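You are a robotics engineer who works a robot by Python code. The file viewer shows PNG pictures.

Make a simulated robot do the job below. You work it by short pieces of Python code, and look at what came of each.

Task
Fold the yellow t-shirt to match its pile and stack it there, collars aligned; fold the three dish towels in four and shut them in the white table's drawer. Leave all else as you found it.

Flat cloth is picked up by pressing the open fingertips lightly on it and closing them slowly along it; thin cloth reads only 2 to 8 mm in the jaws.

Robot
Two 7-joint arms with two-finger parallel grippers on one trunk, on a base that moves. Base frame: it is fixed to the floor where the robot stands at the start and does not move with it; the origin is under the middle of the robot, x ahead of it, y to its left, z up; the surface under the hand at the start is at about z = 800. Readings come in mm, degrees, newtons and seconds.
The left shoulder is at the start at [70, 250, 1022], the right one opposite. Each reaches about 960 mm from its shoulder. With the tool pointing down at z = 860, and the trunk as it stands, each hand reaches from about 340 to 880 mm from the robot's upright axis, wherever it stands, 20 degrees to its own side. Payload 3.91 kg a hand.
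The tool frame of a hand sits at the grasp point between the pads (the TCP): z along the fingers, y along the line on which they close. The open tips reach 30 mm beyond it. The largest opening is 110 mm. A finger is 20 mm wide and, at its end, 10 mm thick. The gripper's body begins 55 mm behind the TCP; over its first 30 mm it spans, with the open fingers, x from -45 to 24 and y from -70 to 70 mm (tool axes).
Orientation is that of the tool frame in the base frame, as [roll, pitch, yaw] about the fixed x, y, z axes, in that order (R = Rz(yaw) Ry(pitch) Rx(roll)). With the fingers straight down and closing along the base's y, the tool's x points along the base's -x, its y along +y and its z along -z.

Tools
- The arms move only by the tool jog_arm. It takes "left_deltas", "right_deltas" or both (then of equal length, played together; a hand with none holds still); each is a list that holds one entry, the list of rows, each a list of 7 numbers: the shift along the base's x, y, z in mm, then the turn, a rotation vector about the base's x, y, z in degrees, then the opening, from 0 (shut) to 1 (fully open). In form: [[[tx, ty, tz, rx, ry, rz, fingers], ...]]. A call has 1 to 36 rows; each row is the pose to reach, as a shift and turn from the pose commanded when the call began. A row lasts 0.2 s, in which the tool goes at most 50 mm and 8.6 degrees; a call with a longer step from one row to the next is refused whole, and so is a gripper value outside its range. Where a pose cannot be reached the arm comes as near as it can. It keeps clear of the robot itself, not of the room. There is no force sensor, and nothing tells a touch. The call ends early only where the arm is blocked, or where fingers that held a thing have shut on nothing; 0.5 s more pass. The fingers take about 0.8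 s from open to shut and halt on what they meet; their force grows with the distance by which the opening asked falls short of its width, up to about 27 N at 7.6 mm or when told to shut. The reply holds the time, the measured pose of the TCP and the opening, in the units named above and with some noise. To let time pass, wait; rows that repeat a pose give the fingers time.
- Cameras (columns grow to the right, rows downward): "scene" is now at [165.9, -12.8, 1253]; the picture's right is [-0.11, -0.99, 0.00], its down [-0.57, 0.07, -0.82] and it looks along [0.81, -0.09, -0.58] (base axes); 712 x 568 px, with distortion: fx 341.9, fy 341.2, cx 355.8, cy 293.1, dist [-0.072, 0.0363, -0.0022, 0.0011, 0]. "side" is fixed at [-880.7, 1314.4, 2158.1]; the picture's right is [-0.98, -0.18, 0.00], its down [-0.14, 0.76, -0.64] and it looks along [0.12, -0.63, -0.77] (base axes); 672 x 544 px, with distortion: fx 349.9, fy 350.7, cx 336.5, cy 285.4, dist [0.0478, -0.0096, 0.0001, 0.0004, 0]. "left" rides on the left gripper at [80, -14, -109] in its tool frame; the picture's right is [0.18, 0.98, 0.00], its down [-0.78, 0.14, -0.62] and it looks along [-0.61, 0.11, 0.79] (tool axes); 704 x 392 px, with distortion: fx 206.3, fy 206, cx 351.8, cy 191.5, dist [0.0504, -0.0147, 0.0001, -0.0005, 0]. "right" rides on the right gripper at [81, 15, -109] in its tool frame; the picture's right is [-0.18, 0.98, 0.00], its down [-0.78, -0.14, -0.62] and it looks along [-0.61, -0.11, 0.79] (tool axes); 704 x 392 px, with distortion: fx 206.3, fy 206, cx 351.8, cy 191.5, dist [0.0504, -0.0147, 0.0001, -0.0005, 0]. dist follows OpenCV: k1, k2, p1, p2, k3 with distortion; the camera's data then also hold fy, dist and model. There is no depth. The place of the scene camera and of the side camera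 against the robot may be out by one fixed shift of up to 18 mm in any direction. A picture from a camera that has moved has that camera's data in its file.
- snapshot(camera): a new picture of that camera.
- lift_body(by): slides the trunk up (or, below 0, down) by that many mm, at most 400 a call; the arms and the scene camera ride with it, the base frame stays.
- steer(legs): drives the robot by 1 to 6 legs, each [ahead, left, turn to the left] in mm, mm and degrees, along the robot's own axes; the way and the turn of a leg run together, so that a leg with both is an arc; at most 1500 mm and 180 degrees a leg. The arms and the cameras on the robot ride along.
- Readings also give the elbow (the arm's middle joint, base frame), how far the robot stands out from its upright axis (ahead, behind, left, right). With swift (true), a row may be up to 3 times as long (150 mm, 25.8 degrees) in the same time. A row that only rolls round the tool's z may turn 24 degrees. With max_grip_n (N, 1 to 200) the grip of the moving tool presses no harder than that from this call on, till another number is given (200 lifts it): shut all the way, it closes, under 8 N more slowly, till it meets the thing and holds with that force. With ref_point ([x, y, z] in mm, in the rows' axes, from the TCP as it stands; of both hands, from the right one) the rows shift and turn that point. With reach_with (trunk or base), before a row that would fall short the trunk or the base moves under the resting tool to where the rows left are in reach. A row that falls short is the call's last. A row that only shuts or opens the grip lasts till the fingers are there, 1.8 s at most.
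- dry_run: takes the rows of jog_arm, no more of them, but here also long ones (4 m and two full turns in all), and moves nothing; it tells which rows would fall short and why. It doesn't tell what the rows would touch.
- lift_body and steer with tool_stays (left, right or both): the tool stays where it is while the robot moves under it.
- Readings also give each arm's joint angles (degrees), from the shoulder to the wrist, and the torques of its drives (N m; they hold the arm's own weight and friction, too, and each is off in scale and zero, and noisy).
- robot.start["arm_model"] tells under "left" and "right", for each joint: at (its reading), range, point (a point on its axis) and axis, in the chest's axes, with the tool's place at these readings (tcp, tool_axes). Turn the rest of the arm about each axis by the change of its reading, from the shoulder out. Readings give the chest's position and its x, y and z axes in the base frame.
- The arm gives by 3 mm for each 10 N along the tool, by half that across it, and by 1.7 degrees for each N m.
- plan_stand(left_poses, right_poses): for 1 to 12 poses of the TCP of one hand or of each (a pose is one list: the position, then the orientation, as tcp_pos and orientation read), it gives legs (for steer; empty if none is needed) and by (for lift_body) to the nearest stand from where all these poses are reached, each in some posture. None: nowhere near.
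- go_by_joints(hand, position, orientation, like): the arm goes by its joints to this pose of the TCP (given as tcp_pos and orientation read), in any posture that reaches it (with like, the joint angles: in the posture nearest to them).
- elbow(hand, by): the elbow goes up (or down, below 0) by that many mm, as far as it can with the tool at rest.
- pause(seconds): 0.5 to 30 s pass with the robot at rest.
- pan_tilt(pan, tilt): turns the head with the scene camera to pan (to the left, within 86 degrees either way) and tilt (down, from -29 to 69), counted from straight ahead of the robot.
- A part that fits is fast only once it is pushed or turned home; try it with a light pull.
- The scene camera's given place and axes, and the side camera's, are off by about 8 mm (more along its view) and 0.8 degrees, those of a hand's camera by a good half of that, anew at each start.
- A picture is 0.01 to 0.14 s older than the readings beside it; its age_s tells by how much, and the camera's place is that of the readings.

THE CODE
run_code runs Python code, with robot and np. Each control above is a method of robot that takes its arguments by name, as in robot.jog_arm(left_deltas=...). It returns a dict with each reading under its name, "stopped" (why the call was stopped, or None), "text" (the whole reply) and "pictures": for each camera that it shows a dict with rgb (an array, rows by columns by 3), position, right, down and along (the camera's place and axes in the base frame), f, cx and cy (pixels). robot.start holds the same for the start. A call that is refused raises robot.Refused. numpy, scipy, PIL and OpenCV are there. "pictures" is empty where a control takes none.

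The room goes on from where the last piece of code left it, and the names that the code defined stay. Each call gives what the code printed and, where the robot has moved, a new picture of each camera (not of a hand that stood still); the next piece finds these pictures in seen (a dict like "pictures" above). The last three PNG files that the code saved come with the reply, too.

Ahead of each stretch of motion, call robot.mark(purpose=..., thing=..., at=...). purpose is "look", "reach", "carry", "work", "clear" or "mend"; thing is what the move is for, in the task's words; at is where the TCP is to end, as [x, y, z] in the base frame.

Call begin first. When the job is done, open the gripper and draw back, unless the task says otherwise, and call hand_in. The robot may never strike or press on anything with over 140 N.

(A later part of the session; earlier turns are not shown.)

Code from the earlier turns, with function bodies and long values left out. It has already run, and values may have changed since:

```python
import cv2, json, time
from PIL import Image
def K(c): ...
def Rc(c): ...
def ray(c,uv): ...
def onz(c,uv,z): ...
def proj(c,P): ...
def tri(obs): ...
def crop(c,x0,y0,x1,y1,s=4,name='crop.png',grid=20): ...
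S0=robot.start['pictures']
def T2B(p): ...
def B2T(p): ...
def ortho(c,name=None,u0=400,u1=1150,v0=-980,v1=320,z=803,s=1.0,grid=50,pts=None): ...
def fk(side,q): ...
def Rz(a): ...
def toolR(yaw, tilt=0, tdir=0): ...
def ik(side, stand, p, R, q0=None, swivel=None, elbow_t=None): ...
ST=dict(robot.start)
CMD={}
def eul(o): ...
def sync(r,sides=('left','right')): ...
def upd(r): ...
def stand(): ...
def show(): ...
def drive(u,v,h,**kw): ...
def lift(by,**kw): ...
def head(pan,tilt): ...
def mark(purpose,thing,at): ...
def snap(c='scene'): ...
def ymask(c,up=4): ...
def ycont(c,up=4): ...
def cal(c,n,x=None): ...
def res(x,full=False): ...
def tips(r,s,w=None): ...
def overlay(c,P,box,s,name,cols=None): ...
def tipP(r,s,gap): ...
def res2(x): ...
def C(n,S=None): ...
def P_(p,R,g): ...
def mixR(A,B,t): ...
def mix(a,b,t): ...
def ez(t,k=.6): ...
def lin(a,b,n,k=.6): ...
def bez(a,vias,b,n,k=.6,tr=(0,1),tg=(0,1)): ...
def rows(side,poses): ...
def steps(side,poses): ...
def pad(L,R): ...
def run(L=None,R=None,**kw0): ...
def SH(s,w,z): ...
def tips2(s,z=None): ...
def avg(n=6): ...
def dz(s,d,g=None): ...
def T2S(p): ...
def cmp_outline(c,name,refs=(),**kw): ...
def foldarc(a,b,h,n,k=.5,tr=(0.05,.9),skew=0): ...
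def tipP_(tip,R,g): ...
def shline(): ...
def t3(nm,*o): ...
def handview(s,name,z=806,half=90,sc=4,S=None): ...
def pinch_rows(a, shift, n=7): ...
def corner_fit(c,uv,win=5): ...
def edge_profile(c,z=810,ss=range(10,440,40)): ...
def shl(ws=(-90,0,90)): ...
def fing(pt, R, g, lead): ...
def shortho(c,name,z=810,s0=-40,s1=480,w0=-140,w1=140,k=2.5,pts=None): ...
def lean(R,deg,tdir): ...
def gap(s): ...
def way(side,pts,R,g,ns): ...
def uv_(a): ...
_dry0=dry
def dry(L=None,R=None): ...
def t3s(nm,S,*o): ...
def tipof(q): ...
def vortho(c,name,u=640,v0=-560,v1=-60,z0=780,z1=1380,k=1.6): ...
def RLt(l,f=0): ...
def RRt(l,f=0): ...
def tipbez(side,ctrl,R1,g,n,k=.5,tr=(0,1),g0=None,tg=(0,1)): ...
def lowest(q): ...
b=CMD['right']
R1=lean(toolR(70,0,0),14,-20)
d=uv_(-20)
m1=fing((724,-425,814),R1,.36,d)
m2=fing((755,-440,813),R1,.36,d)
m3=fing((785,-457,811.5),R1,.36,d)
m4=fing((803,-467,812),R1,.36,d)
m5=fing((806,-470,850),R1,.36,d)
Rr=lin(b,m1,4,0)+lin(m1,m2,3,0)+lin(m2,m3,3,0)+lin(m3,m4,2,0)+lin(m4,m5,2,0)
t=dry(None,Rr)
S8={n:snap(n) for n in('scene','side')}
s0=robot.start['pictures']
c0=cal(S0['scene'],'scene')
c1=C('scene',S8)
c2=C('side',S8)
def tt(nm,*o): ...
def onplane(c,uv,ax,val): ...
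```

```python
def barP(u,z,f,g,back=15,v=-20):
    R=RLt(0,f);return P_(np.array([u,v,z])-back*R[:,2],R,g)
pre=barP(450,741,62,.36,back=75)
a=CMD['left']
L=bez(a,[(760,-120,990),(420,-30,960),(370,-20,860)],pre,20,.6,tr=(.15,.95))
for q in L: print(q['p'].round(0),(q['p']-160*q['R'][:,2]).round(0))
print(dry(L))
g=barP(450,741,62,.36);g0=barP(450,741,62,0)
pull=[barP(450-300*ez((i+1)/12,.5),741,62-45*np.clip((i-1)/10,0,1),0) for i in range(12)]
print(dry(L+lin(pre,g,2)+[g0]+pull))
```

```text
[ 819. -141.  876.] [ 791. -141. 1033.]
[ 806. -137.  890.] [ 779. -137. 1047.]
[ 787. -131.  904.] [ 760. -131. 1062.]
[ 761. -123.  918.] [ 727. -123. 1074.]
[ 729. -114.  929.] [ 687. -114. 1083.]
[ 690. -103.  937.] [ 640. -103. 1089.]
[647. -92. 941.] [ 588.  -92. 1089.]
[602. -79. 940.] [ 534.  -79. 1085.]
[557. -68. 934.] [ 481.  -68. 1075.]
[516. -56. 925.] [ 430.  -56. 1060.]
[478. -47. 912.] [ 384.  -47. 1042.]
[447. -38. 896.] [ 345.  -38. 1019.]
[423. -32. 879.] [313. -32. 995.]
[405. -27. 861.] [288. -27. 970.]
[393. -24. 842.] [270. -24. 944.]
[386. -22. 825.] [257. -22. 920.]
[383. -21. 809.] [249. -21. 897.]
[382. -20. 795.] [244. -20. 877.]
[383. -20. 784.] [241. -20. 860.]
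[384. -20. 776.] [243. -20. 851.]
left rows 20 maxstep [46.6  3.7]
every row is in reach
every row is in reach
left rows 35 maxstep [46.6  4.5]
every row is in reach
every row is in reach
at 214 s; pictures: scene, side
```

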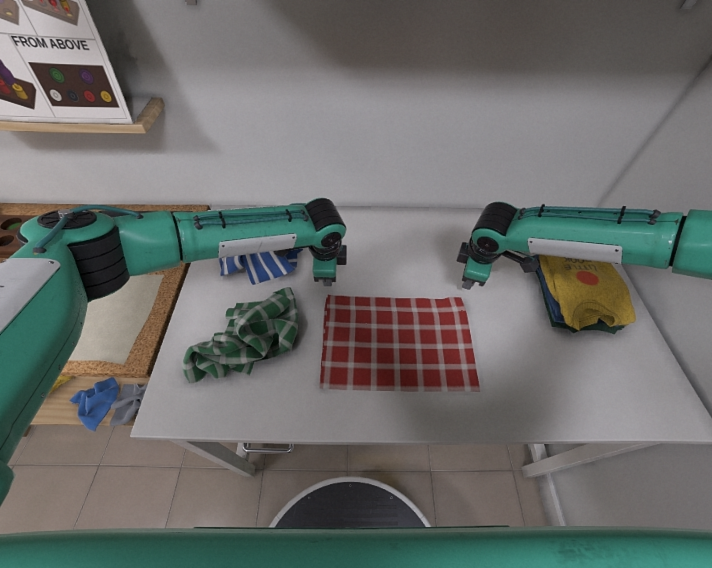

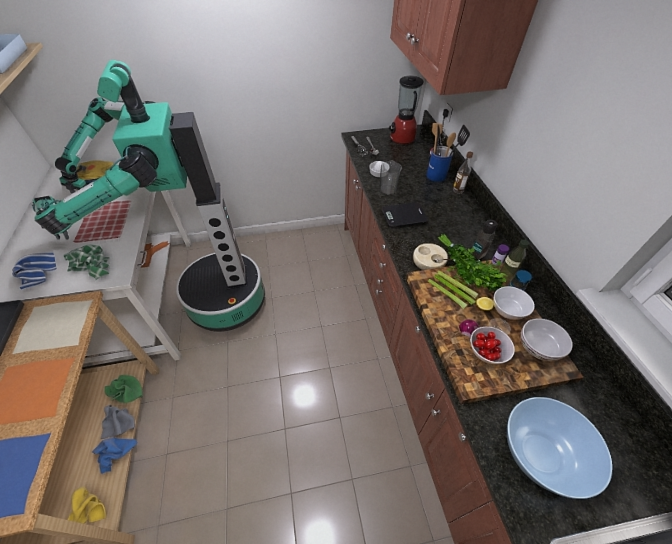

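```python
a=CMD['left']
mid=P_((610,-125,945),RLt(0,28),.33)
L=bez(a,[(790,-138,950)],mid,9,.6)
t=dry(L);print(t)
if 'every row' in t:
    mark('reach','drawer handle',(437,-20,748))
    run(L)
    drive(90,-100,0);show()
```

```text
left rows 9 maxstep [37.   2.3]
every row is in reach
every row is in reach
t 218.4 stopped None stand [  82.8 -101.1    0.3 1294.9] out [690.0, 290.0, 510.0, 590.0]
  left tcp [527.8 -28.9 945.1] cmd [527.8 -28.9 945.1] w 37.1 elb [ 492.  333. 1177.] q [  71.   30. -105.  128.   34.  -88.   14.] tq [18.4  0.1 10.6  3.7 -0.6 -0.4  0.1]
  right tcp [ 734.4 -379.2  883.6] cmd [ 734.4 -379.2  883.6] w 39.4 elb [ 463. -604. 1240.] q [  81.   42. -111.   90.   67.  -59.  -12.] tq [20.   0.3 11.1  1.8 -0.2 -0.3 -0.1]
at 218 s; pictures: scene, right, left, side
```

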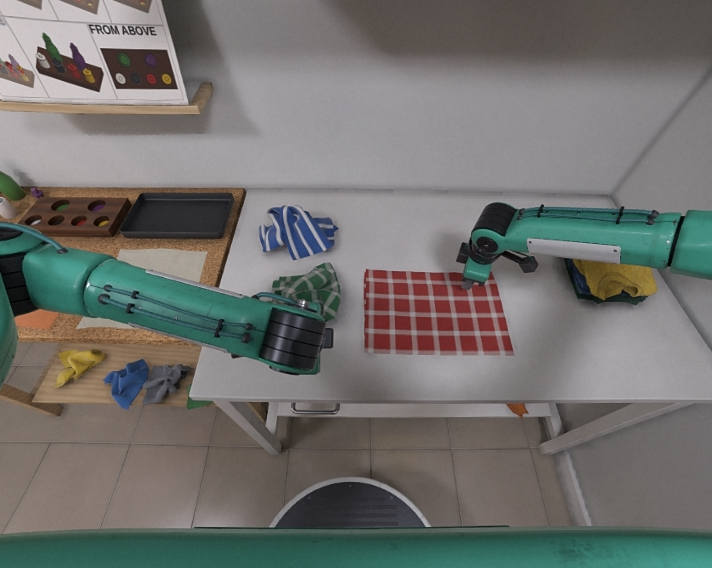

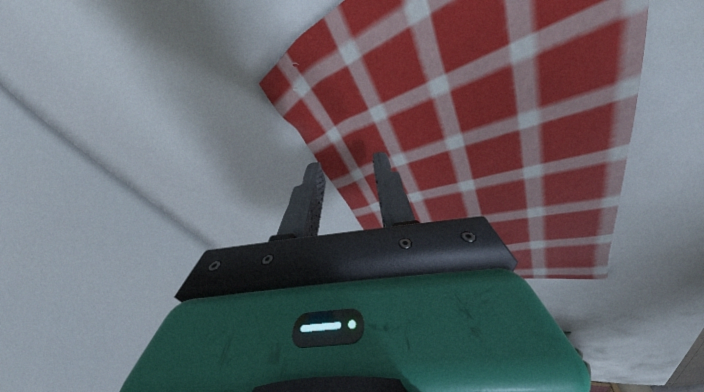

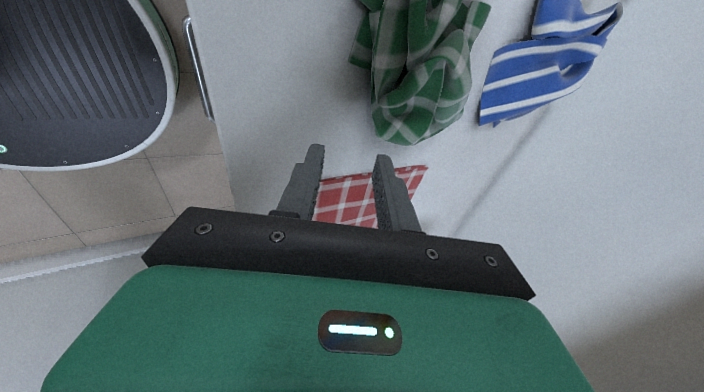

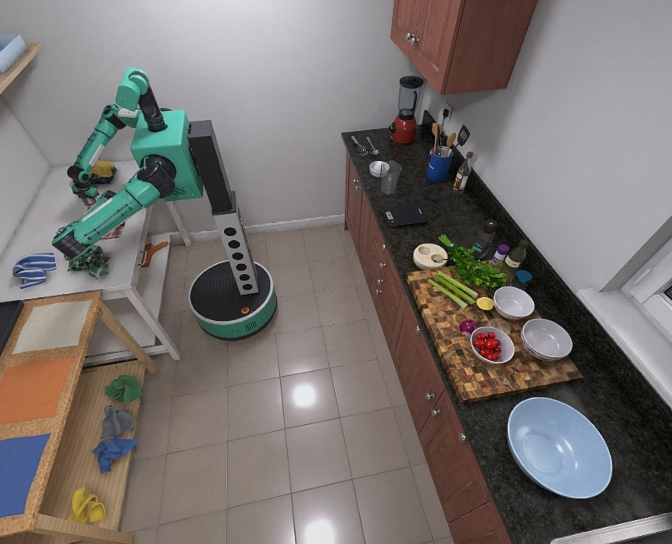

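```python
S9=dict(seen)
crop(S9['scene'],260,380,380,440,8,'a.png',10)
crop(S9['left'],150,0,270,140,6,'b.png',10)
ortho(C('scene'),'c.png',u0=420,u1=1100,v0=-520,v1=260,z=806,s=1.3,grid=50)
hl=t3('hL',('scene',(294,411)),('left',(187,22)))
hr=t3('hR',('scene',(336,412)),('left',(208,116)))
```

```text
hL sw [ -93.8 -347.7] T [450.9  26.1 745.3] [1.7 5.9]
hR sw [  -4.5 -336.8] T [448.9 -63.8 741.7] [0.6 1.4]
at 218 s; pictures: a.png, b.png, c.png
```

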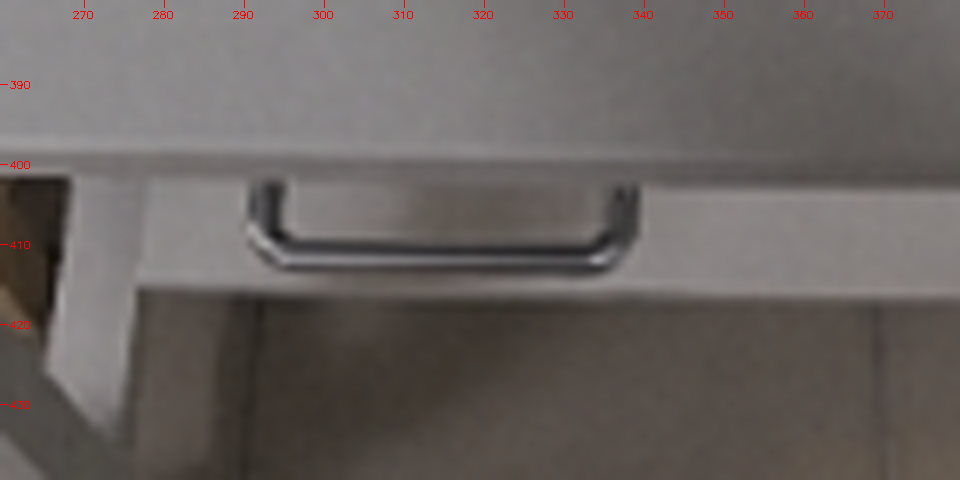

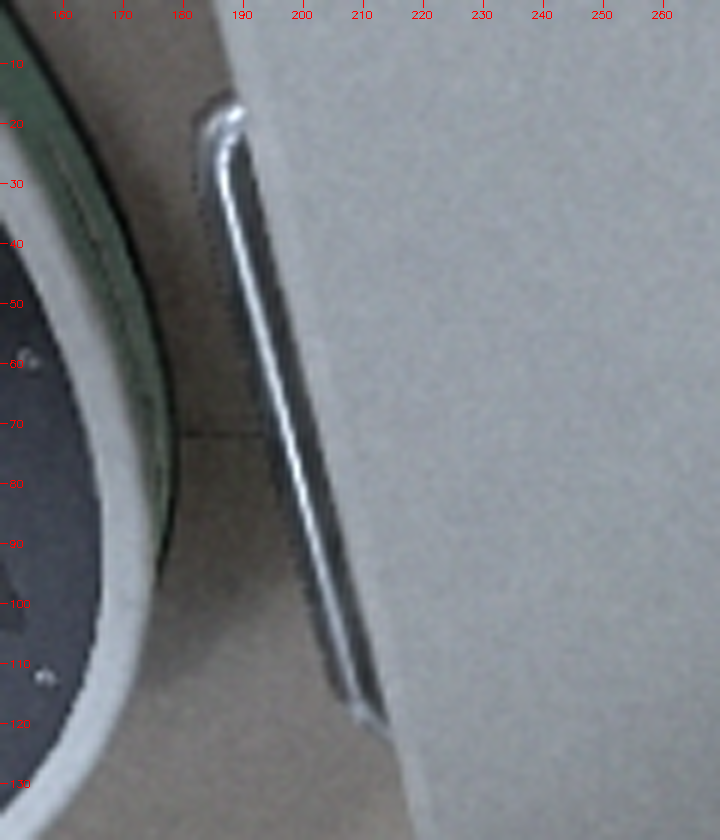

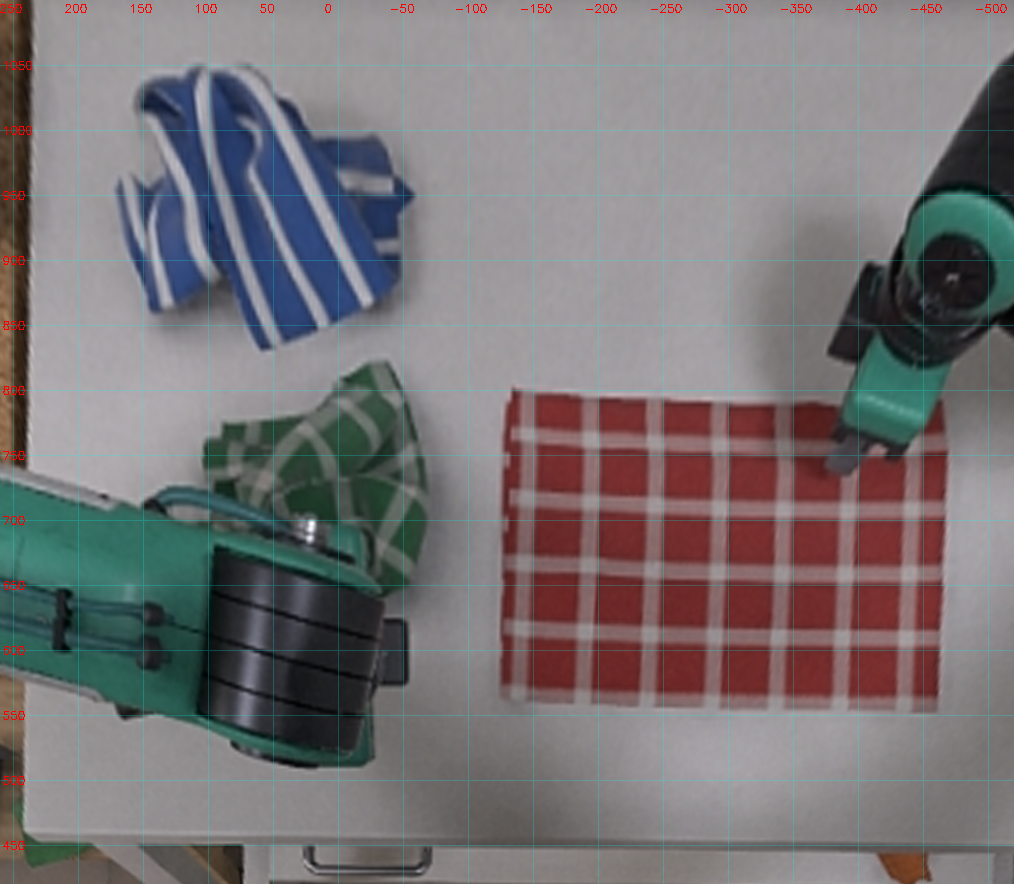

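```python
pre=barP(450,743,66,.3,back=58)
a=CMD['left']
L=bez(a,[(420,-24,930),(365,-20,820)],pre,12,.6,tr=(0,.9))
print([tipof(q).round(0) for q in L])
t=dry(L);print(t)
if 'every row' in t:
    mark('reach','drawer handle',barP(450,743,66,0)['p'])
    run(L);show()
    pl=snap('left');crop(pl,220,40,480,240,4,'a.png',20)
    cl=cal(pl,'left')
    for uv in proj(cl,T2B(np.array([[450,26,743],[450,-20,743],[450,-64,743],[452,-20,779],[452,-20,803]]))): print(uv)
```

```text
[array([529., -28., 917.]), array([511., -27., 912.]), array([490., -26., 903.]), array([468., -25., 889.]), array([449., -24., 872.]), array([433., -23., 851.]), array([422., -22., 829.]), array([415., -21., 807.]), array([414., -20., 788.]), array([416., -20., 773.]), array([421., -20., 762.]), array([424., -20., 754.])]
left rows 12 maxstep [28.6  4. ]
every row is in reach
every row is in reach
t 221.4 stopped None stand [  82.9 -101.1    0.3 1294.7] out [690.0, 290.0, 490.0, 590.0]
  left tcp [396.6 -19.5 766.6] cmd [397.  -20.  766.6] w 33.9 elb [338. 307. 975.] q [  31.   26. -118.  108.  -43. -101.   25.] tq [ 9.3  0.2  5.5  7.6 -0.9 -0.5  0.1]
  right tcp [ 734.  -379.1  884. ] cmd [ 734.4 -379.2  883.6] w 39.4 elb [ 463. -605. 1239.] q [  81.   42. -111.   89.   67.  -59.  -12.] tq [20.6  0.1 11.   2.1 -0.1 -0.3 -0.1]
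[359.   89.4]
[348.7 145.7]
[341.4 184.8]
[387.3 159. ]
[414.5 169. ]
at 221 s; pictures: scene, left, side, a.png
```

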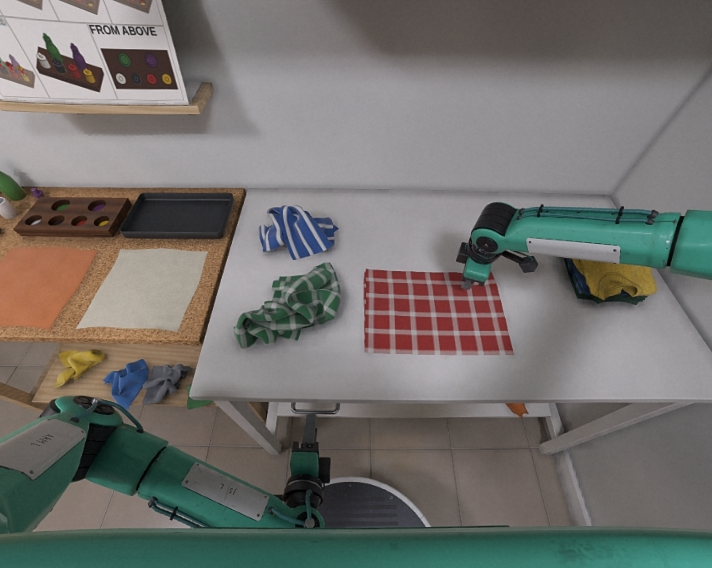

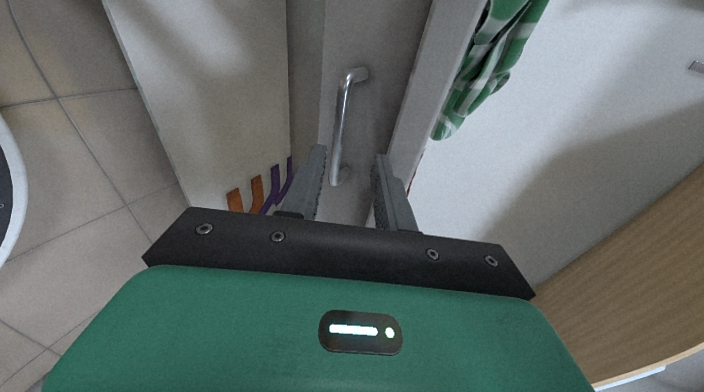

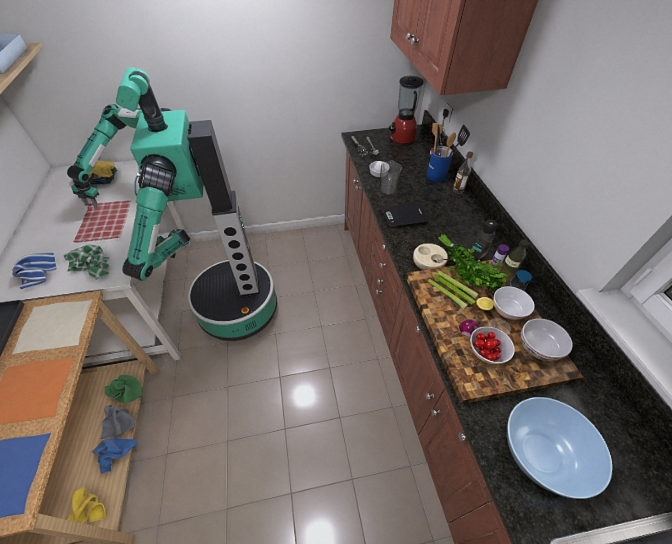

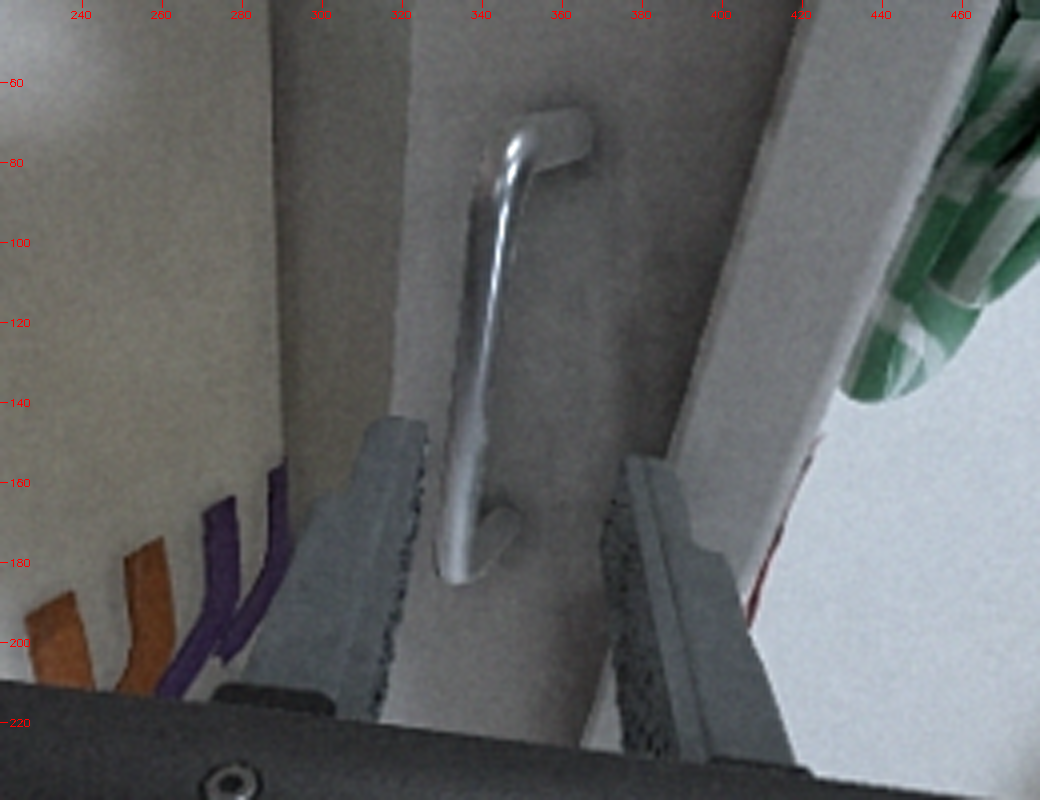

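```python
S10=dict(seen)
hl=t3('hL',('scene',(294,410.5)),('left',(346,82)))
hr=t3('hR',('scene',(336,411)),('left',(333,182)))
cl=C('left')
print(tt('hL',(cl,(346,82)),(C('left',S9),(188,24))),tt('hR',(cl,(333,182)),(C('left',S9),(209,115))))
for uv in[(365,72),(347,170)]:
    print(onplane(cl,uv,2,733))
for uv in[(320,80),(318,130),(408,80),(395,120),(450,60),(437,100)]:
    print(uv,[onplane(cl,uv,0,u).round(0) for u in(452,480)])
```

```text
hL sw [ -97.2 -346.8] T [452.3  29.4 731.4] [0.8 2.6]
hR sw [  -4.8 -335.3] T [450.4 -63.7 733.8] [0.6 1.3]
hL [453.4  23.9 730.4] [5.2 4.4]
hR [450.9 -66.4 733. ] [0.5 0.5]
[453.4  23.9 730.4] [450.9 -66.4 733. ]
[484.1  32.4 733. ]
[486.9 -69.6 733. ]
(320, 80) [array([452.,  24., 709.]), array([480.,  17., 693.])]
(318, 130) [array([452., -17., 710.]), array([480., -31., 694.])]
(408, 80) [array([452.,  40., 775.]), array([480.,  36., 771.])]
(395, 120) [array([452.,  13., 775.]), array([480.,   4., 771.])]
(450, 60) [array([452.,  55., 796.]), array([480.,  54., 795.])]
(437, 100) [array([452.,  33., 798.]), array([480.,  28., 798.])]
at 221 s; pictures: none, as the robot has not moved
```

```python
g=barP(451,733,62,.25,back=11);g0=barP(451,733,62,0,back=11)
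L=lin(CMD['left'],g,4,.5)
t=dry(L+[g0]);print(t)
if 'every row' in t:
    run(L+[g0]);print(ST['left_grip_width'],B2T(ST['left_tcp_pos']),g0['p'])
    if 6<ST['left_grip_width']<16:
        n=12
        pull=[barP(451-200*ez((i+1)/n,.7),733,62-20*np.clip((i-2)/(n-3),0,1),0,back=11) for i in range(n)]
        t=dry(pull);print(t)
        if 'every row' in t:
            mark('work','pull the drawer open',pull[-1]['p'])
            run(pull);show()
```

```text
left rows 5 maxstep [15.6  1.2]
every row is in reach
every row is in reach
9.8 [440.4 -19.6 737.1] [441.3 -20.  738.2]
left rows 12 maxstep [22.1  2.2]
every row is in reach
every row is in reach
t 225.9 stopped None stand [  82.9 -101.1    0.3 1295.3] out [690.0, 290.0, 500.0, 590.0]
  left tcp [251.3 -18.1 742.5] cmd [243.6 -20.  741.2] w 9.8 elb [259. 318. 947.] q [  18.   28. -117.  115.  -36. -100.   23.] tq [-4.6 -1.7 -2.8  9.7  1.4  1.4 -0.3]
  right tcp [ 734.5 -378.7  883.4] cmd [ 734.4 -379.2  883.6] w 39.4 elb [ 463. -604. 1240.] q [  81.   42. -111.   89.   67.  -59.  -12.] tq [20.5  0.6 11.1  2.  -0.1 -0.3 -0.1]
at 226 s; pictures: scene, left, side
```

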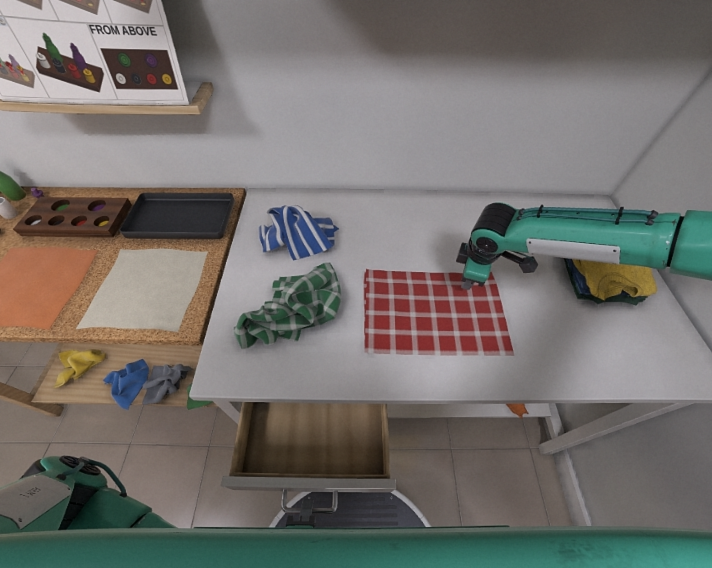

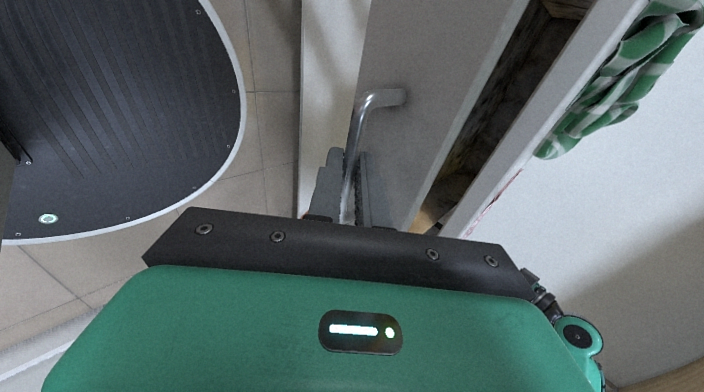

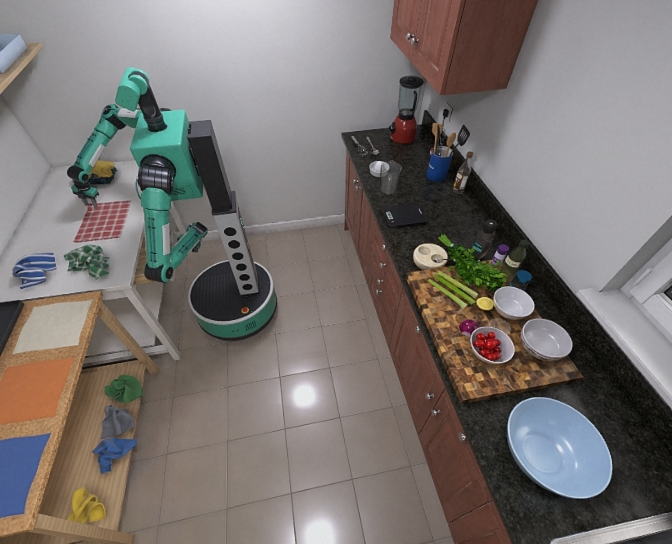

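```python
S11=dict(seen)
crop(S11['scene'],205,385,415,530,5,'a.png',10)
crop(S11['side'],115,205,215,305,9,'b.png',10)
crop(S11['left'],300,0,640,260,3,'c.png',20)
print(ST['text'])
```

```text
time_s: 225.9
left_tcp_pos: [239.6, 77.8, 742.5]
left_orientation: [136.7, 0.4, 112.7]
left_grip_width: 9.8
left_joint angles: [17.8, 27.5, -116.9, 114.9, -35.8, -100.3, 22.7]
left_joint torques: [-4.58, -1.68, -2.79, 9.67, 1.45, 1.45, -0.34]
left_elbow: [120.0, 392.0, 947.1]
right_tcp_pos: [823.0, -74.5, 883.4]
right_orientation: [-166.1, 0.1, -88.0]
right_grip_width: 39.4
right_joint angles: [80.9, 42.0, -110.8, 89.4, 67.2, -59.2, -11.9]
right_joint torques: [20.5, 0.57, 11.11, 2.0, -0.1, -0.32, -0.11]
right_elbow: [655.9, -385.9, 1240.0]
left joints allow a turn about the tool's z of: [220.0, -200.0]
trunk travel left (down, up): [-730.0, 210.0]
robot x, y, heading: [114.8, -62.5, 22.4]
stands out: [690.0, 290.0, 500.0, 590.0]
chest position: [123.6, -59.4, 1295.3]
chest axes: [[0.9259, 0.3777, -0.0042], [-0.3777, 0.9259, 0.0001], [0.0039, 0.0015, 1.0]]
head pan, tilt: [-0.1, 54.9]
at 226 s; pictures: a.png, b.png, c.png
```

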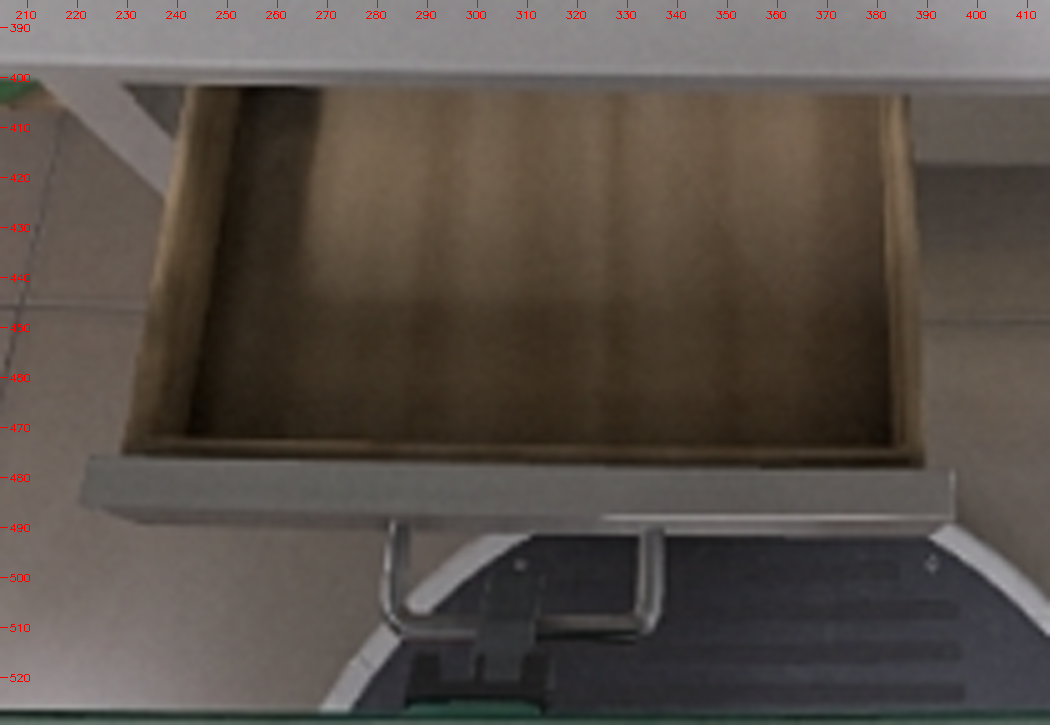

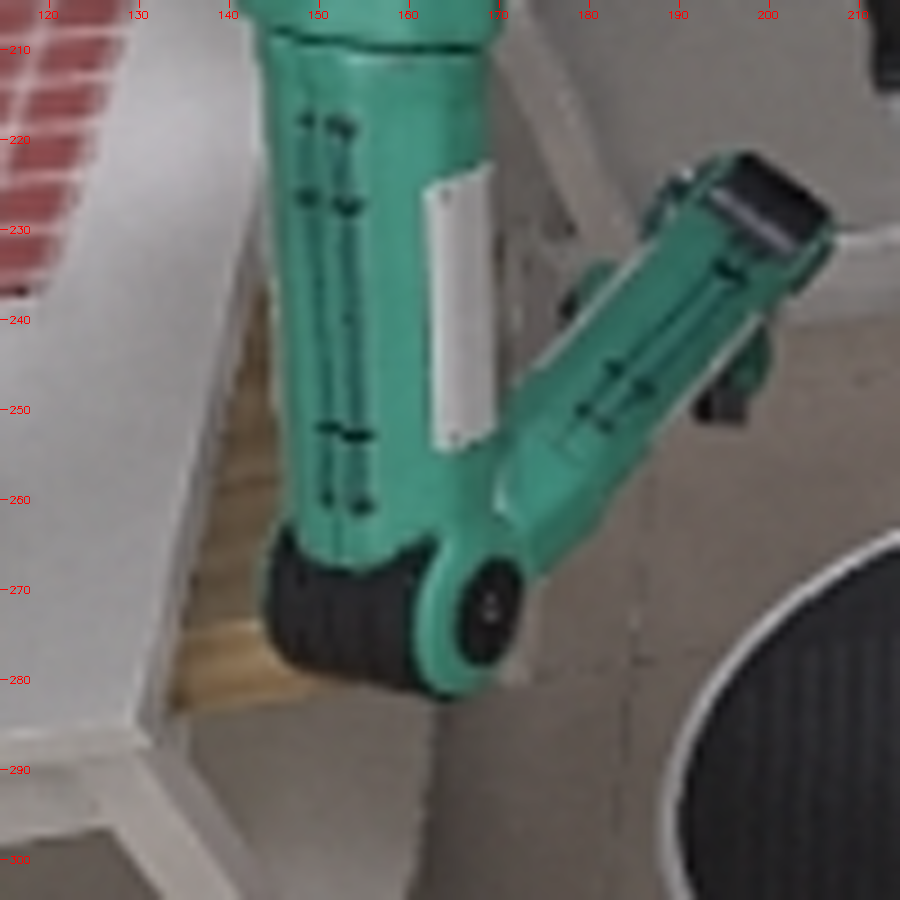

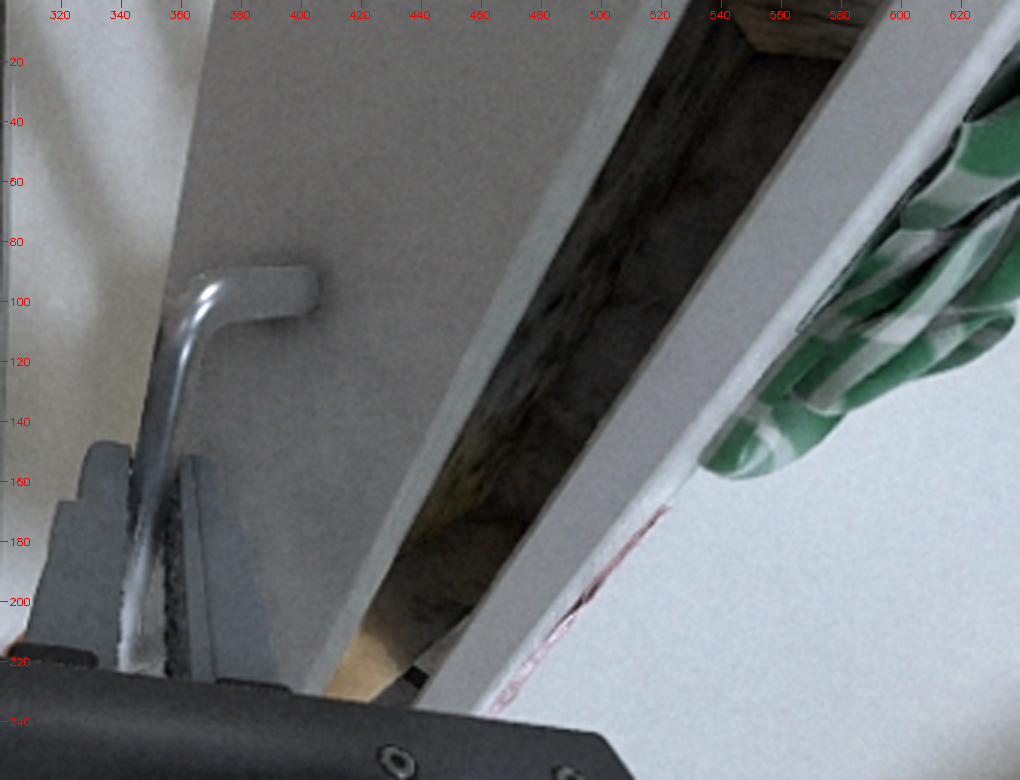

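```python
cs=C('scene',S11);cl=C('left',S11)
for nm,uv in [('front panel TL',(221,484)),('front panel TR',(395.5,488)),('panel back TL',(222.5,476)),('panel back TR',(395,478.5))]:
    print(nm,onplane(cs,uv,2,773).round(0))
for nm,uv in [('outerL',(229,474)),('outerR',(389,476)),('innerR',(385,474)),('innerL',(232.5,472))]:
    print(nm,[onplane(cs,uv,2,z).round(0) for z in(750,760,770)])
for nm,uv in [('floorL',(242,471)),('floorL2',(252.5,402)),('floorR',(383,473)),('floorR2',(380.5,404))]:
    print(nm,[onplane(cs,uv,2,z).round(0) for z in(695,705,715)])
for uv in [(550,16),(540,5),(580,20)]:
    print(uv,[onplane(cl,uv,1,v).round(0) for v in(105,115,125)])
for uv in [(472,176),(440,180)]:
    print(uv,[onplane(cl,uv,1,v).round(0) for v in(-160,-150)])
p=S11['left'];im=np.clip(p['rgb'].astype(float)/255,0,1)**.45*255
crop(dict(rgb=im.astype(np.uint8)),400,0,620,240,4,'c.png',20)
```

```text
front panel TL [301. 152. 773.]
front panel TR [ 294. -179.  773.]
panel back TL [315. 152. 773.]
panel back TR [ 311. -180.  773.]
outerL [array([321., 147., 750.]), array([320., 144., 760.]), array([319., 141., 770.])]
outerR [array([ 318., -171.,  750.]), array([ 317., -170.,  760.]), array([ 316., -169.,  770.])]
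innerR [array([ 322., -163.,  750.]), array([ 320., -162.,  760.]), array([ 319., -161.,  770.])]
innerL [array([325., 141., 750.]), array([323., 138., 760.]), array([322., 134., 770.])]
floorL [array([333., 138., 695.]), array([332., 135., 705.]), array([331., 132., 715.])]
floorL2 [array([483., 138., 695.]), array([480., 135., 705.]), array([477., 132., 715.])]
floorR [array([ 330., -164.,  695.]), array([ 329., -163.,  705.]), array([ 328., -162.,  715.])]
floorR2 [array([ 479., -165.,  695.]), array([ 476., -165.,  705.]), array([ 473., -164.,  715.])]
(550, 16) [array([502., 105., 744.]), array([583., 115., 727.]), array([665., 125., 710.])]
(540, 5) [array([453., 105., 742.]), array([522., 115., 725.]), array([591., 125., 708.])]
(580, 20) [array([501., 105., 770.]), array([582., 115., 759.]), array([663., 125., 748.])]
(472, 176) [array([ 696., -160.,  743.]), array([ 672., -150.,  747.])]
(440, 180) [array([ 598., -160.,  708.]), array([ 578., -150.,  713.])]
at 226 s; pictures: c.png
```

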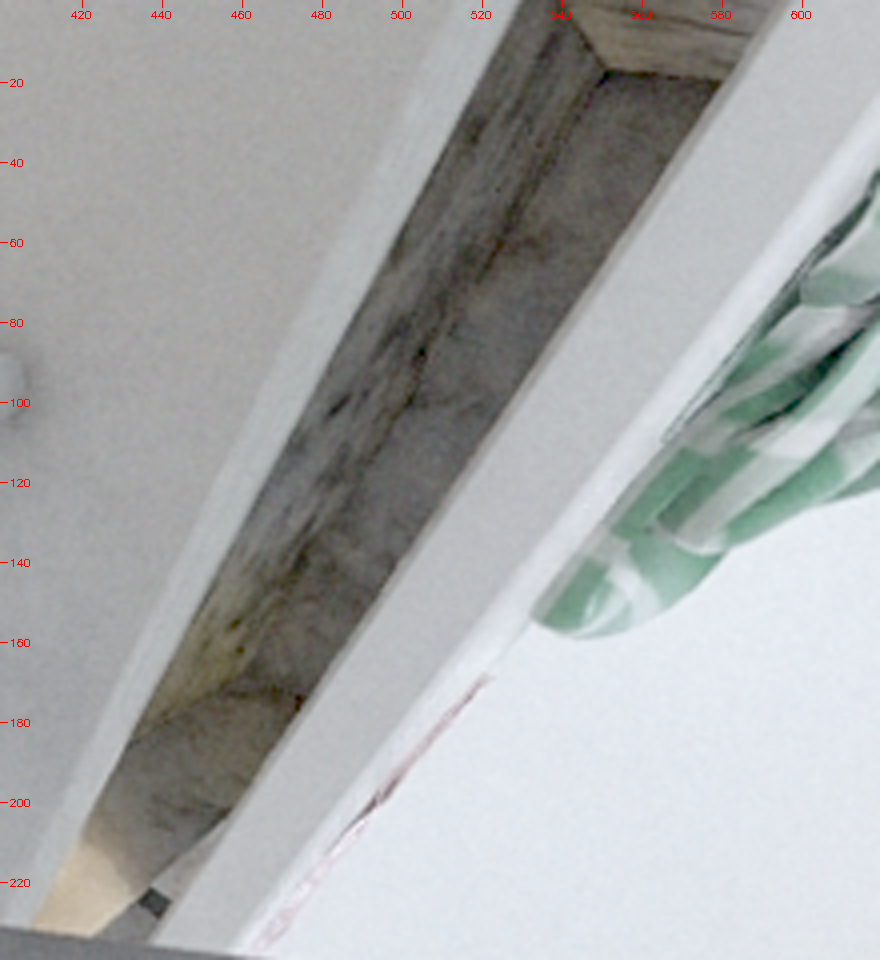

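```python
def pullto(u0,u1,f0,f1,n):
    return [barP(u0+(u1-u0)*ez((i+1)/n,.3),733,f0+(f1-f0)*(i+1)/n,0,back=11) for i in range(n)]
p1=pullto(251,205,42,30,4);p2=pullto(205,175,30,23,3);p3=pullto(175,145,23,16,3)
t=dry(p1+p2+p3);print(t)
if 'every row' in t:
    mark('work','pull the drawer open',p3[-1]['p'])
    for p in(p1,p2,p3):
        run(p);lag=B2T(ST['left_tcp_pos'])-p[-1]['p'];print(lag,ST['left_grip_width'],ST['left_joint torques'])
        if lag[0]>11 or ST['stopped'] or not 8<ST['left_grip_width']<11.5: break
    show()
```

```text
left rows 10 maxstep [12.3  3. ]
every row is in reach
every row is in reach
[6.6 2.1 3.1] 9.8 [-5.6, -2.63, -3.05, 8.9, 2.02, 2.32, -0.27]
[6.9 2.5 3.9] 9.8 [-6.47, -1.53, -3.45, 7.57, 2.29, 2.46, -0.16]
[6.2 2.4 4.3] 9.8 [-6.15, -1.53, -3.32, 6.72, 2.51, 2.76, -0.21]
t 229.1 stopped None stand [  82.9 -101.1    0.3 1295.2] out [690.0, 290.0, 510.0, 590.0]
  left tcp [148.2 -17.6 747.9] cmd [142.  -20.  743.6] w 9.8 elb [220. 326. 942.] q [  12.   29. -114.  122.  -17.  -98.   20.] tq [-6.2 -1.5 -3.3  6.7  2.5  2.8 -0.2]
  right tcp [ 734.3 -378.4  883.6] cmd [ 734.4 -379.2  883.6] w 39.4 elb [ 463. -604. 1240.] q [  81.   42. -111.   89.   67.  -59.  -12.] tq [20.8  1.2 10.5  1.6 -0.1 -0.3 -0.1]
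at 229 s; pictures: scene, left, side
```

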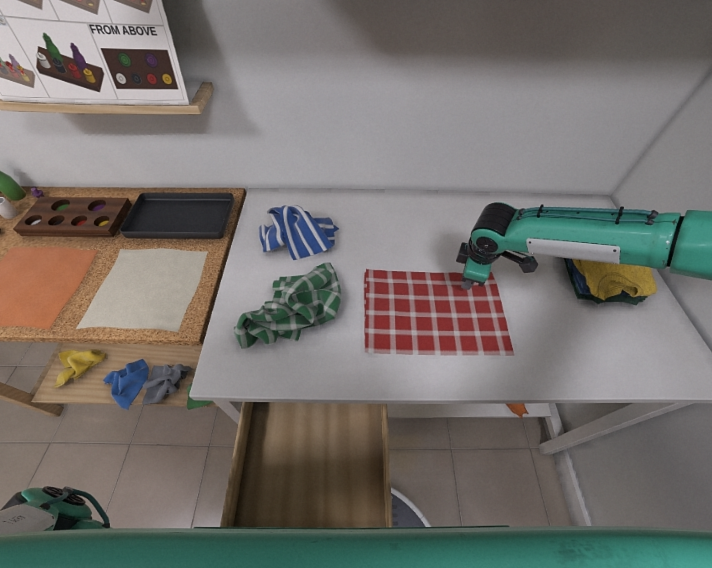

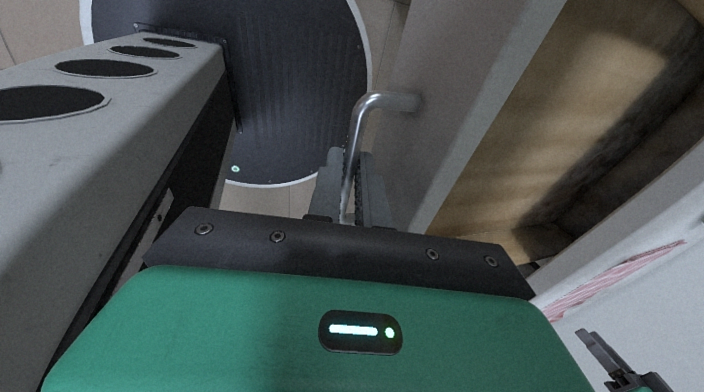

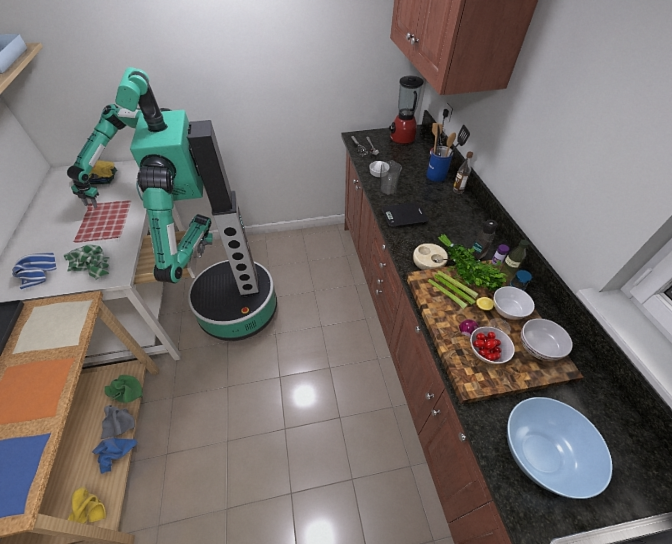

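```python
p1=pullto(145,115,16,9,4)
t=dry(p1);print(t)
if 'every row' in t:
    run(p1);lag=B2T(ST['left_tcp_pos'])-p1[-1]['p'];print(lag,ST['left_grip_width'],ST['left_joint torques'])
    show()
```

```text
left rows 4 maxstep [8.  1.8]
every row is in reach
every row is in reach
[8.5 2.2 4.3] 9.8 [-9.39, -2.5, -5.25, 7.76, 2.93, 2.56, -0.25]
t 230.2 stopped None stand [  82.9 -101.1    0.3 1295.1] out [690.0, 290.0, 510.0, 590.0]
  left tcp [121.7 -17.8 748.2] cmd [113.3 -20.  743.9] w 9.8 elb [209. 329. 942.] q [  10.   29. -113.  123.  -12.  -96.   20.] tq [-9.4 -2.5 -5.2  7.8  2.9  2.6 -0.2]
  right tcp [ 734.4 -378.3  883.6] cmd [ 734.4 -379.2  883.6] w 39.4 elb [ 463. -604. 1240.] q [  81.   42. -111.   89.   67.  -59.  -12.] tq [20.4  1.1 11.   1.6 -0.1 -0.2 -0.1]
at 230 s; pictures: scene, left, side
```

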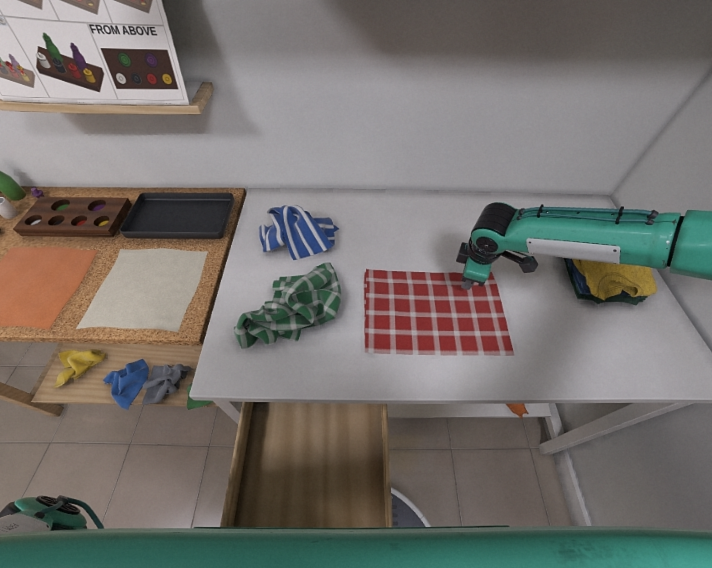

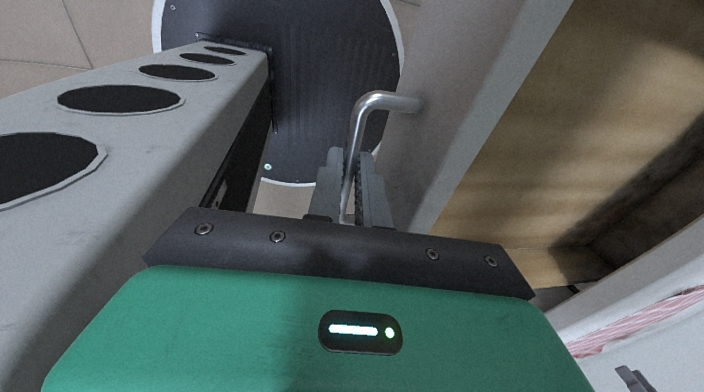

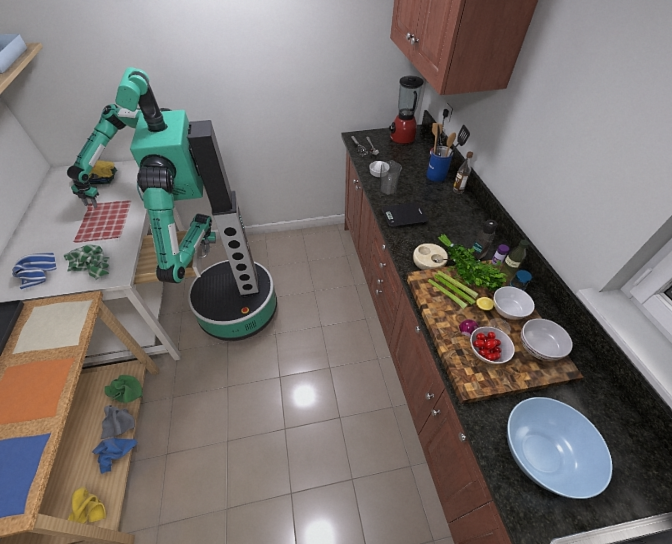

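```python
a=CMD['left']
rel=barP(124,734,9,.24,back=11)
up=barP(124,734,9,.3,back=95)
hovL=P_((570,-294,868),toolR(0,0,0),.4)
hovR=P_((777,-302,868),toolR(180,0,0),.4)
L=[mix(a,rel,.5),rel]+lin(rel,up,3,0)+bez(up,[(130,-25,920),(420,-200,980),(560,-290,930)],hovL,16,.5,tr=(.1,.95),tg=(.3,1))
b=CMD['right']
Rr=[b]*5+bez(b,[(760,-340,900)],hovR,16,.4)
print(dry(L,Rr))
def pairP(c,ang,half,z,lean_=0,g=0):
    # ang: azimuth from left hand to right hand
    d=uv_(ang);c=np.array([c[0],c[1],z],float)
    RL=lean(toolR(ang,0,0),lean_,ang+90);RR=lean(toolR(ang+180,0,0),lean_,ang+90)
    return tipP_(c-d*half,RL,g),tipP_(c+d*half,RR,g)
key=[pairP((673,-298),0,103,803),pairP((673,-298),0,103,1000),pairP((590,-200),-35,103,1010),pairP((480,-70),-70,103,1010),pairP((415,-14),-90,103,1000),pairP((415,-14),-90,103,890),pairP((330,-14),-90,103,790,15),pairP((250,-14),-90,103,722,25)]
print(_dry0([hovL]+[k[0] for k in key],[hovR]+[k[1] for k in key]))
```

```text
left rows 21 maxstep [61.6  7.6]
right rows 21 maxstep [6.7 7.9]
left hand would fall short: row 8, 9, 10, 11, 12, 13, 14, 15, 16, 17, 18, 19, 20, 21 (row 8: the arm would meet the robot's body; short by 16.0 mm and 3.0 degrees; another posture of the arm reaches the last pose; with reach_with the robot looks for a place from which the rows are in reach)
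left hand would fall short: row 8, 9, 10, 11, 12, 13, 14, 15, 16, 17, 18, 19, 20, 21 (row 8: the arm would meet the robot's body; short by 16.0 mm and 3.0 degrees; another posture of the arm reaches the last pose; with reach_with the robot looks for a place from which the rows are in reach)
left rows 9 maxstep [546.9  90.4]
right rows 9 maxstep [197.  110.7]
left hand would fall short: row 6 (row 6: joint 4 at its end (1 is at the shoulder); short by 7.0 mm and 2.0 degrees; another posture of the arm reaches the last pose; with reach_with the robot looks for a place from which the rows are in reach)
left hand would fall short: row 6 (row 6: joint 4 at its end (1 is at the shoulder); short by 7.0 mm and 2.0 degrees; another posture of the arm reaches the last pose; with reach_with the robot looks for a place from which the rows are in reach)
at 230 s; pictures: scene, side
```

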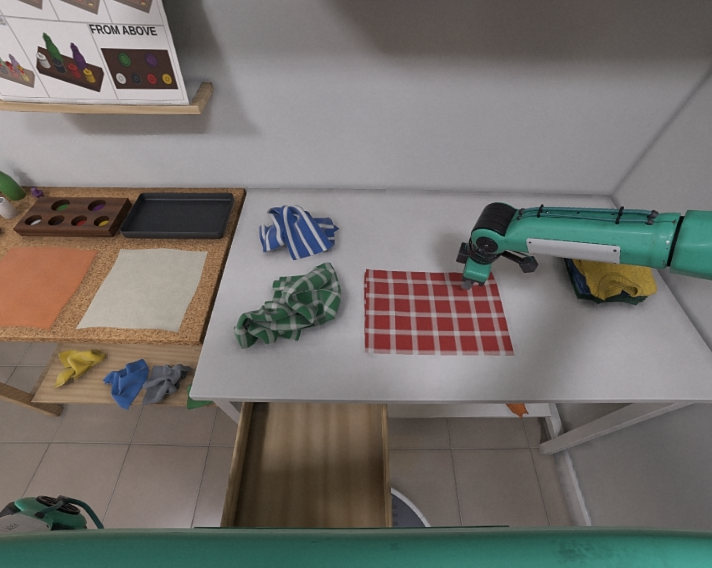

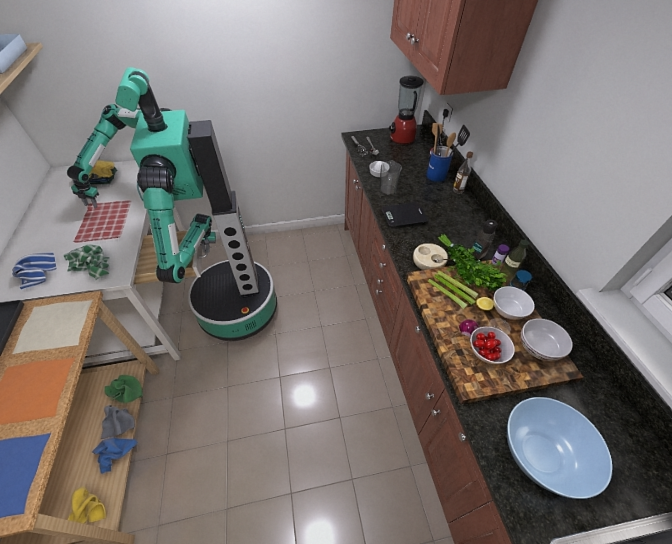

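```python
a=CMD['left']
rel=barP(124,734,9,.24,back=11)
up=barP(128,734,6,.28,back=88)
L=[mix(a,rel,.5),rel]+lin(rel,up,3,0)+bez(up,[(230,-20,835),(400,-130,895),(545,-280,915)],hovL,17,.4,tr=(.15,1),tg=(.3,1))
Rr=[b]*5+bez(b,[(760,-340,895)],hovR,17,.3)
print([(tipof(q)[0].round(),round(lowest(q))) for q in L])
t=dry(L,Rr);print(t)
if 'every row' in t:
    mark('reach','red dish towel: its middle line, for the second fold',(570,-294,831))
    run(L,Rr);show()
    handview('left','b.png',half=80,sc=5);handview('right','c.png',half=80,sc=5)
```

```text
[(np.float64(122.0), 712), (np.float64(127.0), 712), (np.float64(125.0), 737), (np.float64(124.0), 763), (np.float64(122.0), 789), (np.float64(140.0), 792), (np.float64(163.0), 796), (np.float64(190.0), 801), (np.float64(221.0), 808), (np.float64(255.0), 816), (np.float64(292.0), 825), (np.float64(331.0), 834), (np.float64(370.0), 843), (np.float64(407.0), 850), (np.float64(443.0), 856), (np.float64(475.0), 860), (np.float64(503.0), 861), (np.float64(526.0), 859), (np.float64(544.0), 856), (np.float64(557.0), 851), (np.float64(565.0), 845), (np.float64(570.0), 838)]
left rows 22 maxstep [48.   7.2]
right rows 22 maxstep [6.1 7.5]
every row is in reach
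every row is in reach
t 235.1 stopped None stand [  82.9 -101.1    0.3 1294.4] out [800.0, 290.0, 320.0, 500.0]
  left tcp [ 569.7 -294.3  867.4] cmd [ 570. -294.  868.] w 42.9 elb [ 415.   40. 1008.] q [  41.  -13.  -65.   72.   31. -101.   67.] tq [ 18.3 -11.1   7.3   7.6  -0.3  -0.2   0.1]
  right tcp [ 776.9 -302.1  868.2] cmd [ 777. -302.  868.] w 42.1 elb [ 517. -513. 1226.] q [  80.   27. -110.   68.   90.  -63. -137.] tq [22.7 -0.1 10.5 -0.8  0.2 -0.2 -0.2]
at 235 s; pictures: scene, right, left, side, b.png, c.png
```

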